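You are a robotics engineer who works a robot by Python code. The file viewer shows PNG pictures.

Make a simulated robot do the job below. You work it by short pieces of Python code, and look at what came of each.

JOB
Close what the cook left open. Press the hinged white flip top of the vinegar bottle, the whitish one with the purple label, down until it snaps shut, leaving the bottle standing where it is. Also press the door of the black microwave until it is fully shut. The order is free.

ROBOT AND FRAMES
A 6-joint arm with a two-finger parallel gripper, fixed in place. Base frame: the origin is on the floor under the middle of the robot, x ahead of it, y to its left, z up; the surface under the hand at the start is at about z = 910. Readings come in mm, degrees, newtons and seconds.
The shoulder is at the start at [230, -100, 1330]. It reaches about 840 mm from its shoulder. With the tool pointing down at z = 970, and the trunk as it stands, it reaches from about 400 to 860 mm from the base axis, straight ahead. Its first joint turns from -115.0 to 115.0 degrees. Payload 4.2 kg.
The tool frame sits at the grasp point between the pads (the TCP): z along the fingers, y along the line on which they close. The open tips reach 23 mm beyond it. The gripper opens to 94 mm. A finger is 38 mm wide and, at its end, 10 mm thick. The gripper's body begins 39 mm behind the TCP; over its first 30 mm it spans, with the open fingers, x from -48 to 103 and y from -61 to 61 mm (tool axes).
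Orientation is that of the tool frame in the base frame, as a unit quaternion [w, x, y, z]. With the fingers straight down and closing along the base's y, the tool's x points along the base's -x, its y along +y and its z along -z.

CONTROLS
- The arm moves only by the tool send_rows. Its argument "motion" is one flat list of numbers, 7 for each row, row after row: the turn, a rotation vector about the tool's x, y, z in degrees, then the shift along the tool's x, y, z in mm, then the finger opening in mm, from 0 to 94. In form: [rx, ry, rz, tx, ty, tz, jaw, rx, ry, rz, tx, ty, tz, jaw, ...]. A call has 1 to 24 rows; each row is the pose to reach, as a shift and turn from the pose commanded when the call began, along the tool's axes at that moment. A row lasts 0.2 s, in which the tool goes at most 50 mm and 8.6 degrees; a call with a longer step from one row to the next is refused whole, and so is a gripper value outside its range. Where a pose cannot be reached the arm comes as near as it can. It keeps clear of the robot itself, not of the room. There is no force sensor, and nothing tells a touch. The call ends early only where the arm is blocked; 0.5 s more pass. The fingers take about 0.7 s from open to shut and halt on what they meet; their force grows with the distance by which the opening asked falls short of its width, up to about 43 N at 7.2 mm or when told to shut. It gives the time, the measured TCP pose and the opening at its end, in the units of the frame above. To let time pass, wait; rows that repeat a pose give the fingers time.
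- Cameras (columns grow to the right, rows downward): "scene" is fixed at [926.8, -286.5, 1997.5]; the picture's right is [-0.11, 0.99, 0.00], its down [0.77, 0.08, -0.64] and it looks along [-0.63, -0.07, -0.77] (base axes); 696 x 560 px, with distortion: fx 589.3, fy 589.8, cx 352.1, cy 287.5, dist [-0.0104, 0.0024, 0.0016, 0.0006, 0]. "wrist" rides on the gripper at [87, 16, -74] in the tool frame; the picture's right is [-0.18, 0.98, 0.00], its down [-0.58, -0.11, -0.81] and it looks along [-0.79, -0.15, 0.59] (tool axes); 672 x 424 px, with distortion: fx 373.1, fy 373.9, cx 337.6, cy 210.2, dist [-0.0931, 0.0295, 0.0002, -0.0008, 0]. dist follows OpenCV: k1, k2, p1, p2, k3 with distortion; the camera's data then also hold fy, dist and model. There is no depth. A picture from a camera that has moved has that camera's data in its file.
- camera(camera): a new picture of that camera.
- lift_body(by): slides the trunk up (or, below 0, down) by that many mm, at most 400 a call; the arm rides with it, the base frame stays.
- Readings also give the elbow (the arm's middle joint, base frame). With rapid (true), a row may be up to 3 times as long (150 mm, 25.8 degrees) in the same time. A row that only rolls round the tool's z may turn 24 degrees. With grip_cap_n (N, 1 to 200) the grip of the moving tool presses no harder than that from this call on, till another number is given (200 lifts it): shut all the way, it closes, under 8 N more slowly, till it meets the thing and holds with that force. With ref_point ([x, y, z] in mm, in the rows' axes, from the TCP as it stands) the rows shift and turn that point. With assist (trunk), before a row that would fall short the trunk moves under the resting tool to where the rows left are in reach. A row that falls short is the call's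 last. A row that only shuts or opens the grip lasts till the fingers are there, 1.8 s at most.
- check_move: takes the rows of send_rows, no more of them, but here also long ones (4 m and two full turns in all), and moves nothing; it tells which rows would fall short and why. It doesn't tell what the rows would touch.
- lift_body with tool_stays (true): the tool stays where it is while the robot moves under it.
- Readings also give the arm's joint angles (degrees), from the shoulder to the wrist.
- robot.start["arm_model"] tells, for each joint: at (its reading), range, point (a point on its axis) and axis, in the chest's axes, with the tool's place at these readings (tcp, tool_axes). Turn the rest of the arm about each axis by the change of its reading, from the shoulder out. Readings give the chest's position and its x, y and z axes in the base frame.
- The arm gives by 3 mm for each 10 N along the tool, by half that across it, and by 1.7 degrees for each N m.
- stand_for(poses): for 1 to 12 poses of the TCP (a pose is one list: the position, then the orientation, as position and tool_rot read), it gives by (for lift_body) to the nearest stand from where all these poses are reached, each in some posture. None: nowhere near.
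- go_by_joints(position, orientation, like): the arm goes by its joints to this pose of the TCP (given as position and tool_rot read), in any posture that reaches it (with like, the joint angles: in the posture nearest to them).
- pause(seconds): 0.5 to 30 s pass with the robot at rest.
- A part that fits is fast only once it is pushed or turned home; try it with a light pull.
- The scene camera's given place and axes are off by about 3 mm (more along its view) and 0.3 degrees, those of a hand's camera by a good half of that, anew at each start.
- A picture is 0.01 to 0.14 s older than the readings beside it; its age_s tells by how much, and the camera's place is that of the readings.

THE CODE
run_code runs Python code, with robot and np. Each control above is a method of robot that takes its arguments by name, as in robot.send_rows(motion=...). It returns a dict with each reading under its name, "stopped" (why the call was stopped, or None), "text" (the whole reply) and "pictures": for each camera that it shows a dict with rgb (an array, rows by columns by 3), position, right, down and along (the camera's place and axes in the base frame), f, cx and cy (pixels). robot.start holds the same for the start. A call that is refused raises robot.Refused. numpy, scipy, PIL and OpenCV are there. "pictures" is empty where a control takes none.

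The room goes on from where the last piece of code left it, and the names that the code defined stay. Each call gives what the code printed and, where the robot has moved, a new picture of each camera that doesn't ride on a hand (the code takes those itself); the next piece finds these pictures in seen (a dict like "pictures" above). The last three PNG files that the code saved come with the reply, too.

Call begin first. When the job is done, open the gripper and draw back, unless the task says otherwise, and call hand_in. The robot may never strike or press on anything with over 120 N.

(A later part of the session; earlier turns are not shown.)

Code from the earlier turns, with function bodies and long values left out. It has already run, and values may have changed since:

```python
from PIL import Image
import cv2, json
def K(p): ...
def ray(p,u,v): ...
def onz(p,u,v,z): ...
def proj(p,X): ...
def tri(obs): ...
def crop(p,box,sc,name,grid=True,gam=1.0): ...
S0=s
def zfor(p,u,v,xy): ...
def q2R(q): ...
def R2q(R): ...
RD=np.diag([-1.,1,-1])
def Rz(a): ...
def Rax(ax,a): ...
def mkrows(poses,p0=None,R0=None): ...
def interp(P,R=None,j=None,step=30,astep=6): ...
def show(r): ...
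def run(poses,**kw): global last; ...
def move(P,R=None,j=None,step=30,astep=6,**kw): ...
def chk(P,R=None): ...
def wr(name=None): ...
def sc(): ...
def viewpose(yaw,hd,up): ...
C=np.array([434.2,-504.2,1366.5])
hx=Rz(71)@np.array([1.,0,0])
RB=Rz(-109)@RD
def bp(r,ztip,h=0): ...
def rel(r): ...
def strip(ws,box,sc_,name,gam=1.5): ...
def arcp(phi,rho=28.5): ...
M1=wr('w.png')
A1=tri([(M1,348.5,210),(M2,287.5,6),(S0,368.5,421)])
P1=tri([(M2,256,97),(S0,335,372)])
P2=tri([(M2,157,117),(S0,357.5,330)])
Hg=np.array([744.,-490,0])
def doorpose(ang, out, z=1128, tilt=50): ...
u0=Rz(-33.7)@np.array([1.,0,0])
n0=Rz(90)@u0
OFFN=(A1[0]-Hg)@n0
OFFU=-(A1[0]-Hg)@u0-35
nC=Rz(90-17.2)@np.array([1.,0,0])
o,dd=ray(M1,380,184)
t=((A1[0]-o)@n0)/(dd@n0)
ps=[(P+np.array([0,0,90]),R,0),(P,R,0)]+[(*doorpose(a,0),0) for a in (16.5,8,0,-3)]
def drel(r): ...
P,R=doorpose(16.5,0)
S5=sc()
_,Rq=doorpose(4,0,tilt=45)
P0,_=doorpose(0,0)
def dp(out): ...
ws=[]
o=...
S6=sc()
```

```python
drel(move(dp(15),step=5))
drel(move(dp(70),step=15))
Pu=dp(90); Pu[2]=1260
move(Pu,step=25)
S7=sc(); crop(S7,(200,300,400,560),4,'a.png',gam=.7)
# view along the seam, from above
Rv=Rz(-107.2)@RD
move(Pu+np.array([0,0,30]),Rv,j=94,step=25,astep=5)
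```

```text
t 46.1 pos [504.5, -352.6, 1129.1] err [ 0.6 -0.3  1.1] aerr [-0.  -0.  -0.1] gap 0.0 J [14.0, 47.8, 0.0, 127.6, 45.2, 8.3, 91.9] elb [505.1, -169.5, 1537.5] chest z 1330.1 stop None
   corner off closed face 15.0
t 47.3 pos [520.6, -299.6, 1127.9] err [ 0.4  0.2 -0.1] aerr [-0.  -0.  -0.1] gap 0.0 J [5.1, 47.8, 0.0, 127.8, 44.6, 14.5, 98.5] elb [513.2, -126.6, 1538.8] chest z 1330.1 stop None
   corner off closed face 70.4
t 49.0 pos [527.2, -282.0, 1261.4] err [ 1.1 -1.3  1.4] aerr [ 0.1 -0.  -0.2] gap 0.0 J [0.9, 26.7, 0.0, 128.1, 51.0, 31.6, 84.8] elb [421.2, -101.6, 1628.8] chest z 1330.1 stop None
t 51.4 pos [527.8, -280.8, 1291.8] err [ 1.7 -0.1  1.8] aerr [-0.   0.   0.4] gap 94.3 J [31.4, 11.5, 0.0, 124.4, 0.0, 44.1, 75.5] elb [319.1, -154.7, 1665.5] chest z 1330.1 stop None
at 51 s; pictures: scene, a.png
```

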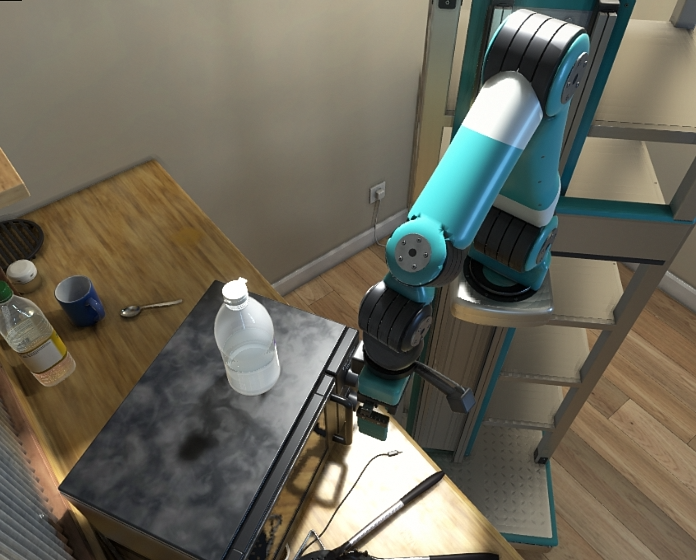

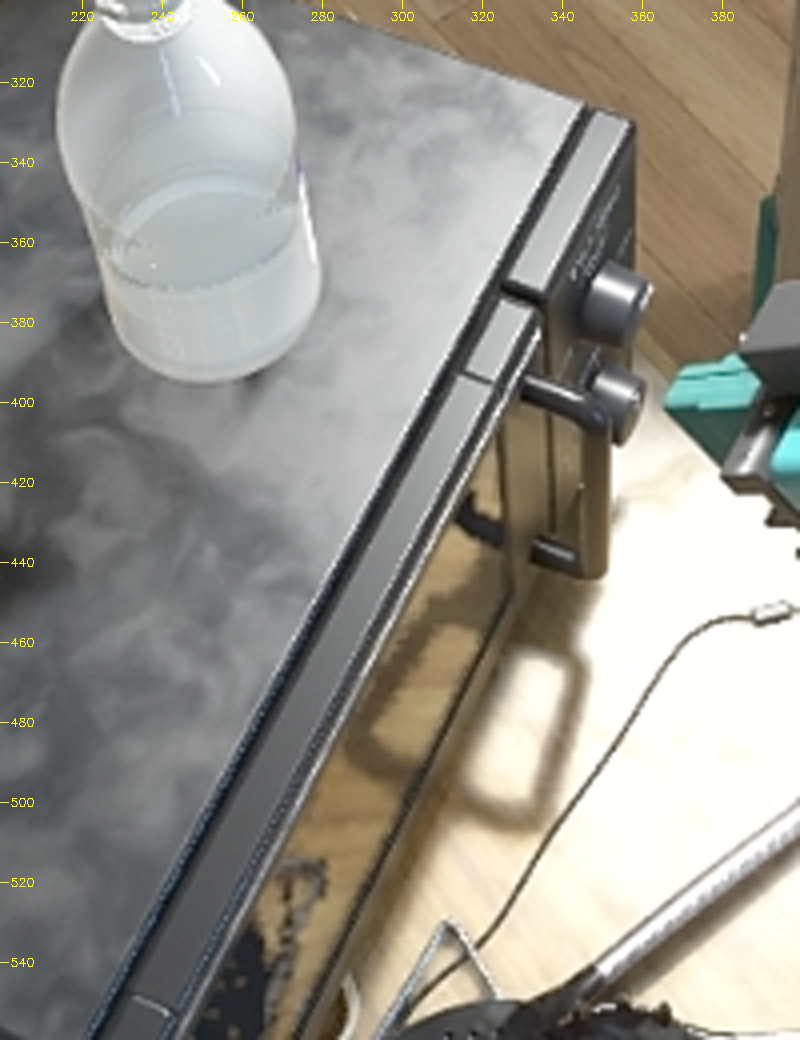

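```python
move([490,-300,1235],Rv,step=15)
M5=wr(); crop(M5,(60,0,672,260),2,'a.png',gam=.6)
# top-down rectified view of the door's top edge
uC=Rz(-17.2)@np.array([1.,0,0])
us=np.arange(-100,330,.33); ns=np.arange(-45,20,.33)
U,N=np.meshgrid(us,ns); X=P1[0][None,None]+U[...,None]*uC+N[...,None]*nC
out=[]
for p_ in (M5,S7):
    uv=proj(p_,X.reshape(-1,3)).reshape(*U.shape,2).astype(np.float32)
    out.append(cv2.remap((255*(p_['rgb']/255.)**.6).astype(np.uint8),uv[...,0],uv[...,1],cv2.INTER_CUBIC))
Image.fromarray(np.vstack(out)).save('b.png')
```

```text
t 52.8 pos [491.5, -300.3, 1235.6] err [ 1.5 -0.3  0.6] aerr [-0.  -0.2  0.4] gap 94.3 J [37.4, 16.2, 0.0, 131.6, 0.0, 32.1, 69.5] elb [335.6, -182.9, 1657.3] chest z 1330.1 stop None
at 53 s; pictures: scene, a.png, b.png
```

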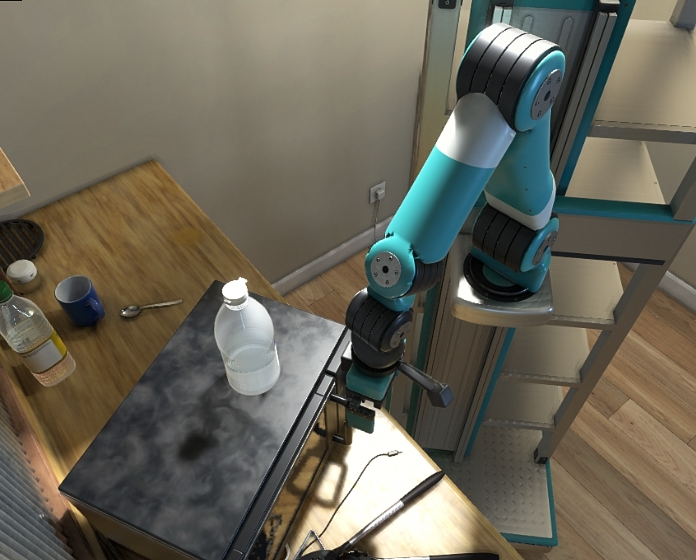

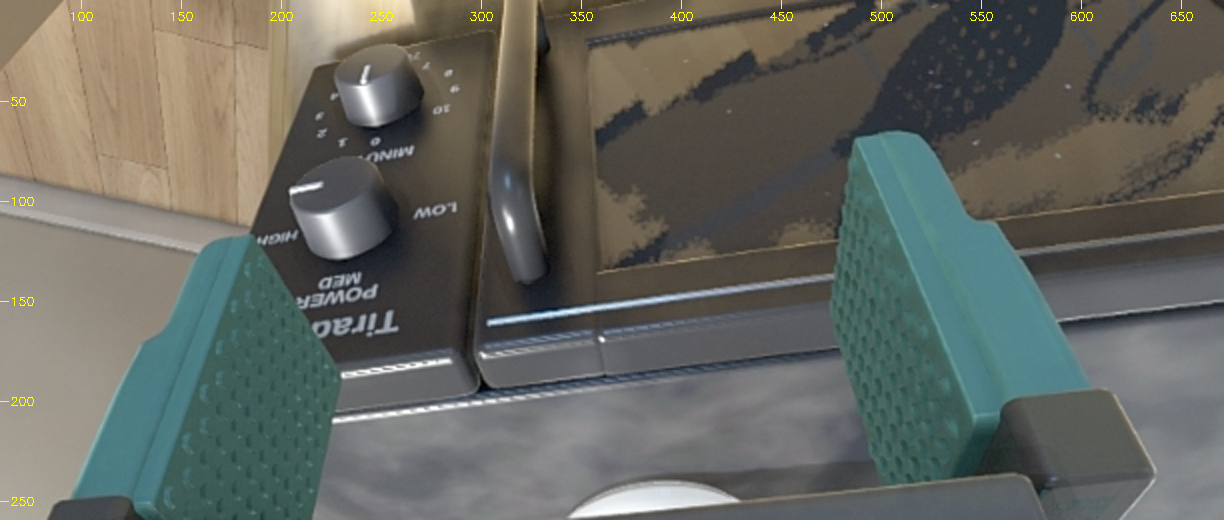

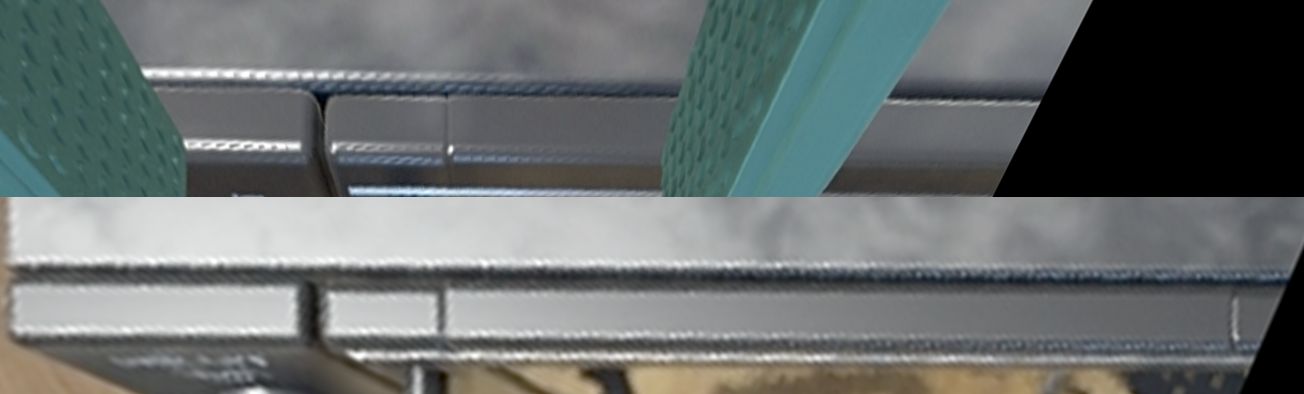

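```python
def prof(p_,ua,ub,z=1151):
    us=np.arange(ua,ub,.5); ns=np.arange(-40,12,.1)
    U,N=np.meshgrid(us,ns); X=P1[0][None,None]+U[...,None]*uC+N[...,None]*nC; X[...,2]=z
    uv=proj(p_,X.reshape(-1,3)).reshape(*U.shape,2).astype(np.float32)
    g=cv2.remap(p_['rgb'].astype(np.float32).mean(2),uv[...,0],uv[...,1],cv2.INTER_CUBIC).mean(1)
    return ns,g
from scipy.signal import find_peaks
from scipy.ndimage import gaussian_filter1d as gf
for nm,p_ in (('S0',S0),('S5',S5),('S6',S6),('S7',S7)):
    print(nm)
    for ua,ub in ((-85,-55),(-40,-10),(12,40),(55,90),(140,180),(250,295)):
        ns,g=prof(p_,ua,ub); dg=gf(g,3,order=1)
        pk,_=find_peaks(abs(dg),height=abs(dg).max()*.2)
        print('  ',(ua,ub),[('%+d'%np.sign(dg[i]),round(float(ns[i]),1)) for i in pk])
```

```text
S0
   (-85, -55) [('-1', -23.0), ('+1', -16.1), ('+1', -2.4), ('-1', 0.0)]
   (-40, -10) [('-1', -22.8), ('+1', -15.8), ('+1', -2.2), ('-1', 0.1), ('-1', 10.0)]
   (12, 40) [('-1', -22.5)]
   (55, 90) [('+1', -24.6), ('-1', -22.3)]
   (140, 180) [('+1', -23.9), ('-1', -21.8), ('+1', -16.1)]
   (250, 295) [('-1', -18.4), ('+1', -15.4)]
S5
   (-85, -55) [('-1', -23.0), ('+1', -16.1), ('+1', -2.4), ('-1', 0.0)]
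   (-40, -10) [('-1', -22.8), ('+1', -15.8), ('+1', -2.2), ('-1', 0.1), ('-1', 10.0)]
   (12, 40) [('-1', -22.5), ('+1', -13.5), ('+1', -1.9), ('-1', 0.4), ('+1', 5.9), ('-1', 8.2)]
   (55, 90) [('+1', -24.6), ('-1', -22.3), ('+1', -14.2), ('+1', -1.1), ('-1', 1.1), ('+1', 6.1), ('-1', 8.3)]
   (140, 180) [('+1', -23.9), ('-1', -21.8), ('-1', -19.4), ('+1', -13.7), ('+1', -0.4), ('-1', 1.6), ('+1', 6.7), ('-1', 8.8), ('+1', 11.1)]
   (250, 295) [('+1', -23.1), ('-1', -21.3), ('-1', -18.4), ('+1', -16.0), ('+1', -13.2), ('-1', 1.9), ('+1', 3.4), ('-1', 5.0), ('+1', 7.4), ('-1', 9.5)]
S6
   (-85, -55) [('-1', -23.0), ('+1', -16.1), ('+1', -2.4), ('-1', 0.0)]
   (-40, -10) [('-1', -22.8), ('+1', -15.8), ('+1', -2.2), ('-1', 0.1), ('-1', 10.0)]
   (12, 40) [('-1', -22.5), ('+1', -13.5), ('+1', -1.9), ('-1', 0.4), ('+1', 5.9), ('-1', 8.2)]
   (55, 90) [('+1', -24.6), ('-1', -22.3), ('+1', -14.2), ('+1', -1.1), ('-1', 1.1), ('+1', 6.1), ('-1', 8.3), ('+1', 10.6)]
   (140, 180) [('+1', -23.9), ('-1', -21.8), ('-1', -19.4), ('+1', -13.8), ('+1', -0.4), ('-1', 1.6), ('+1', 6.7), ('-1', 8.8), ('+1', 11.1)]
   (250, 295) [('+1', -23.1), ('-1', -21.3), ('-1', -18.4), ('+1', -16.0), ('+1', -13.2), ('-1', 1.9), ('+1', 3.4), ('-1', 5.0), ('+1', 7.4), ('-1', 9.5)]
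S7
   (-85, -55) [('-1', -23.0), ('+1', -16.1), ('+1', -2.4), ('-1', 0.0)]
   (-40, -10) [('-1', -22.8), ('+1', -15.8), ('+1', -2.3), ('-1', 0.1), ('-1', 10.0)]
   (12, 40) [('-1', -22.5), ('+1', -13.5), ('+1', -1.9), ('-1', 0.4), ('+1', 5.8), ('-1', 8.1)]
   (55, 90) [('+1', -24.6), ('-1', -22.3), ('+1', -14.2), ('+1', -1.1), ('-1', 1.1), ('+1', 6.1), ('-1', 8.3)]
   (140, 180) [('+1', -23.9), ('-1', -21.8), ('-1', -19.4), ('+1', -13.8), ('+1', -0.4), ('-1', 1.6), ('+1', 6.7), ('-1', 8.8), ('+1', 11.1)]
   (250, 295) [('+1', -23.1), ('-1', -21.3), ('-1', -18.4), ('+1', -16.0), ('+1', -13.2), ('-1', 1.9), ('+1', 3.4), ('-1', 5.0), ('+1', 7.4), ('-1', 9.5)]
at 53 s; pictures: none, as the robot has not moved
```

```python
move([560,-310,1300],Rv,step=20)
M6=wr(); crop(M6,(0,0,672,260),2,'a.png',gam=.6)
for nm,p_,rs in (('M5',M5,((-45,-10),(12,40),(55,85),(90,115),(195,235))),('M6',M6,((-40,-10),(12,40),(55,90),(100,135),(140,175),(180,215),(290,315)))):
    print(nm)
    for ua,ub in rs:
        ns,g=prof(p_,ua,ub); g=gf(g,2)
        pk,_=find_peaks(g,prominence=4)
        print('  ',(ua,ub),[(round(float(ns[i]),1),int(g[i])) for i in pk])
uv=proj(M6,X.reshape(-1,3)).reshape(*U.shape,2).astype(np.float32)
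Image.fromarray(cv2.remap((255*(M6['rgb']/255.)**.6).astype(np.uint8),uv[...,0],uv[...,1],cv2.INTER_CUBIC)).save('b.png')
```

```text
t 54.3 pos [561.6, -309.5, 1300.6] err [1.6 0.5 0.6] aerr [-0.1 -0.1  0.2] gap 94.3 J [32.2, 16.5, 0.0, 114.7, 0.1, 48.8, 74.7] elb [342.1, -170.3, 1654.1] chest z 1330.1 stop None
M5
   (-45, -10) [(-21.3, 226), (-15.6, 68), (1.9, 174)]
   (12, 40) [(-20.5, 135), (-12.9, 72), (2.5, 98), (7.0, 70)]
   (55, 85) [(-20.5, 74), (3.1, 57), (7.0, 66)]
   (90, 115) [(-12.4, 49), (3.1, 49)]
   (195, 235) [(-11.4, 99)]
M6
   (-40, -10) [(-22.0, 59), (0.9, 64)]
   (12, 40) [(-21.8, 195), (-13.8, 53), (-2.9, 53), (1.3, 173)]
   (55, 90) [(-21.5, 122), (-13.9, 51), (2.0, 87), (5.4, 58)]
   (100, 135) [(-21.4, 82), (2.5, 54), (5.9, 60)]
   (140, 175) [(-21.4, 51), (2.6, 46)]
   (180, 215) [(-12.8, 48)]
   (290, 315) [(-11.7, 69)]
at 54 s; pictures: scene, a.png, b.png
```

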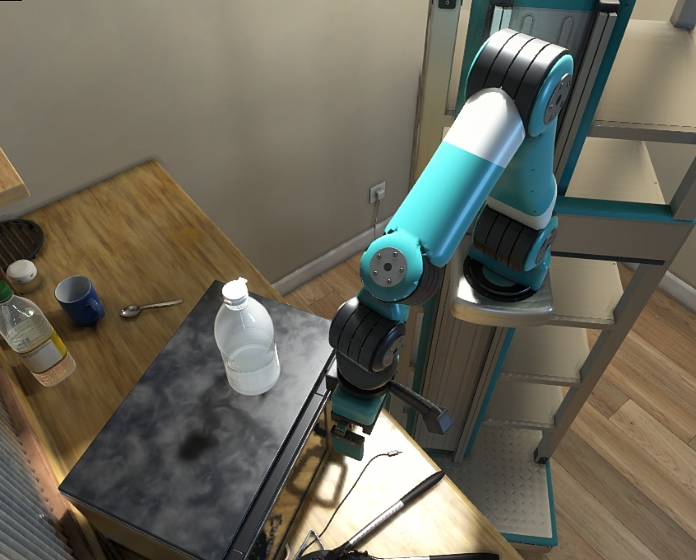

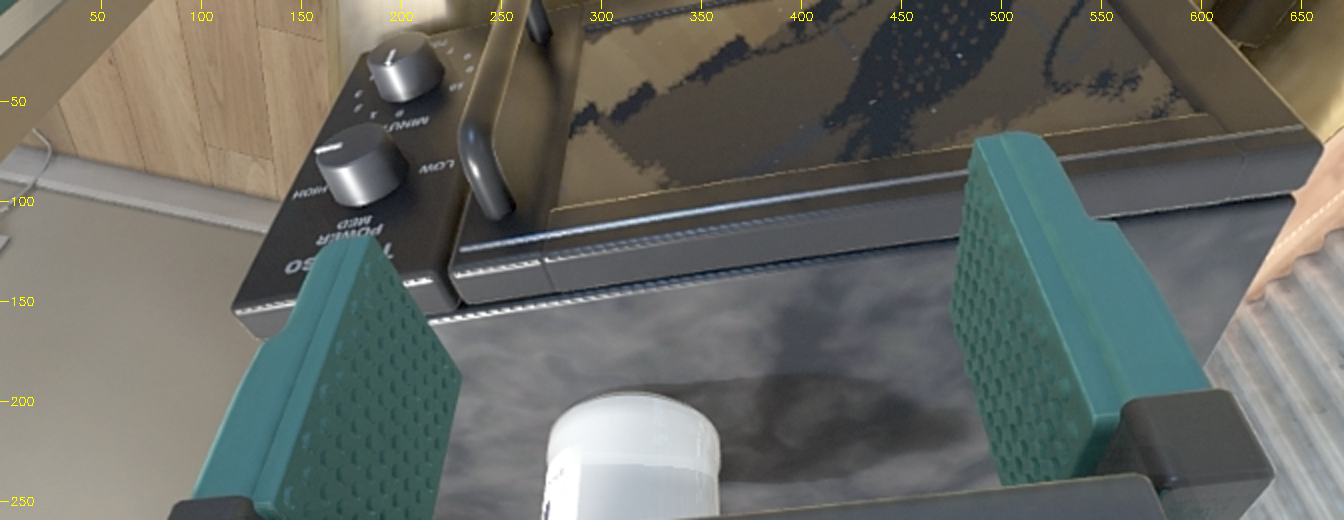

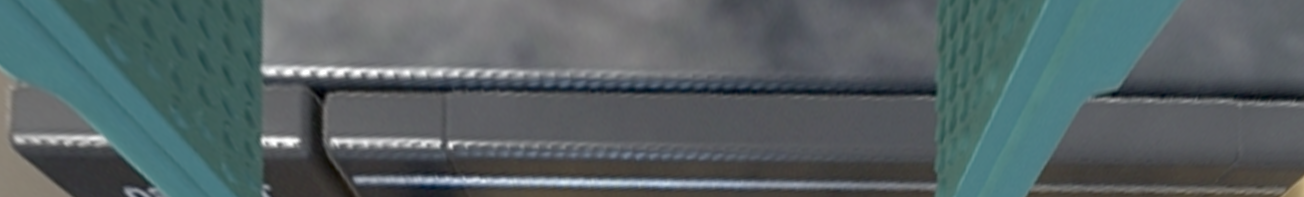

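```python
move([530,-280,1440],Rv,step=30)
move(C+hx*130+np.array([0,0,85]),RB,step=25)
robot.pause(seconds=2)
WF=wr(); print(proj(WF,C)); u,v=proj(WF,C)[0].astype(int)
crop(WF,(u-55,v-60,u+55,v+30),8,'a.png',gam=2)
move([540,-230,1550],RB,step=30)
SF=sc()
df=np.abs(SF['rgb'].astype(int)-S0['rgb'].astype(int)).max(2)
Image.fromarray(np.hstack([SF['rgb'],np.dstack([np.clip(df*3,0,255).astype(np.uint8)]*3)])).save('b.png')
```

```text
t 55.7 pos [529.9, -279.6, 1442.0] err [-0.1  0.4  2. ] aerr [-0.2 -0.1  0.2] gap 94.3 J [30.8, 0.9, 0.0, 106.8, 0.2, 72.2, 76.0] elb [267.1, -121.4, 1678.5] chest z 1330.1 stop None
t 57.2 pos [477.3, -380.7, 1451.9] err [0.8 0.6 0.4] aerr [ 0.3 -0.2  0.2] gap 94.3 J [49.1, 4.9, 0.0, 100.4, -1.5, 74.8, 61.1] elb [272.4, -153.6, 1671.0] chest z 1330.1 stop None
[[371.2 209. ]]
t 61.1 pos [540.5, -229.5, 1550.3] err [0.5 0.5 0.3] aerr [ 0.1 -0.1 -0.1] gap 94.3 J [22.2, -1.6, 0.0, 89.9, 1.1, 91.5, 85.6] elb [255.2, -108.8, 1683.0] chest z 1330.1 stop None
at 61 s; pictures: scene, a.png, b.png
```

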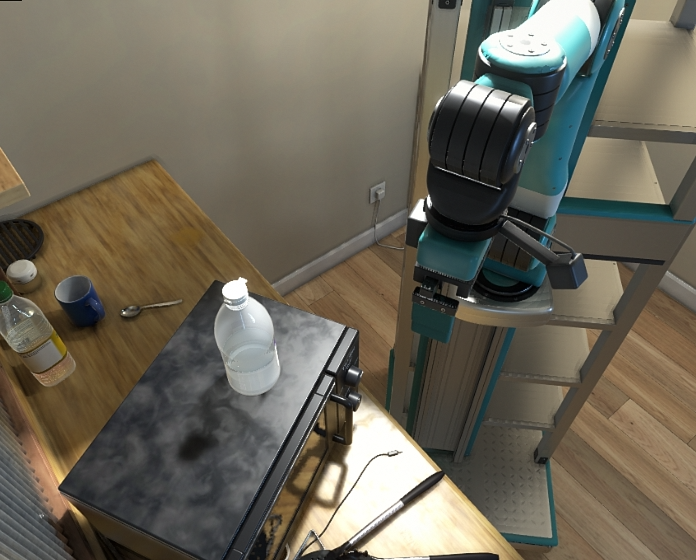

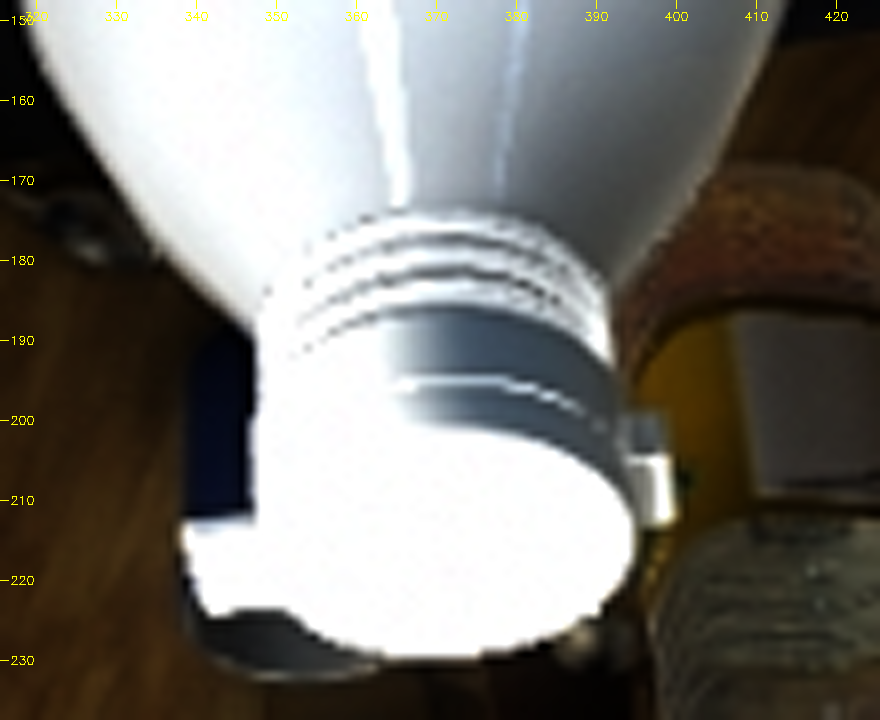

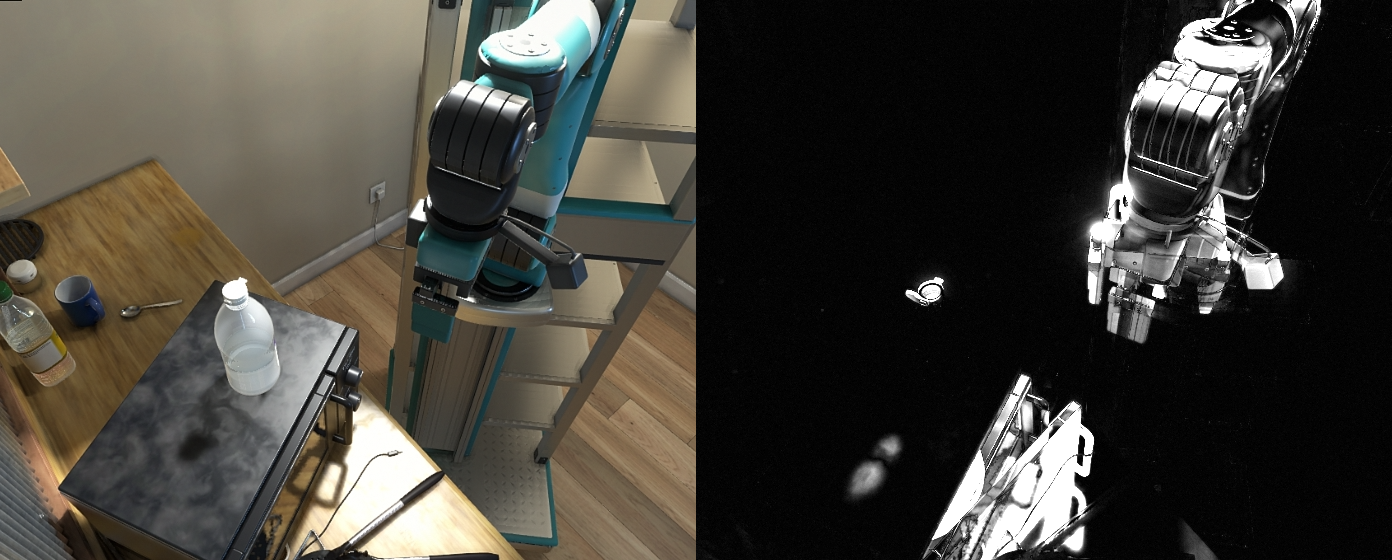

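Request:
hand_in()

```text
Handed in.
```

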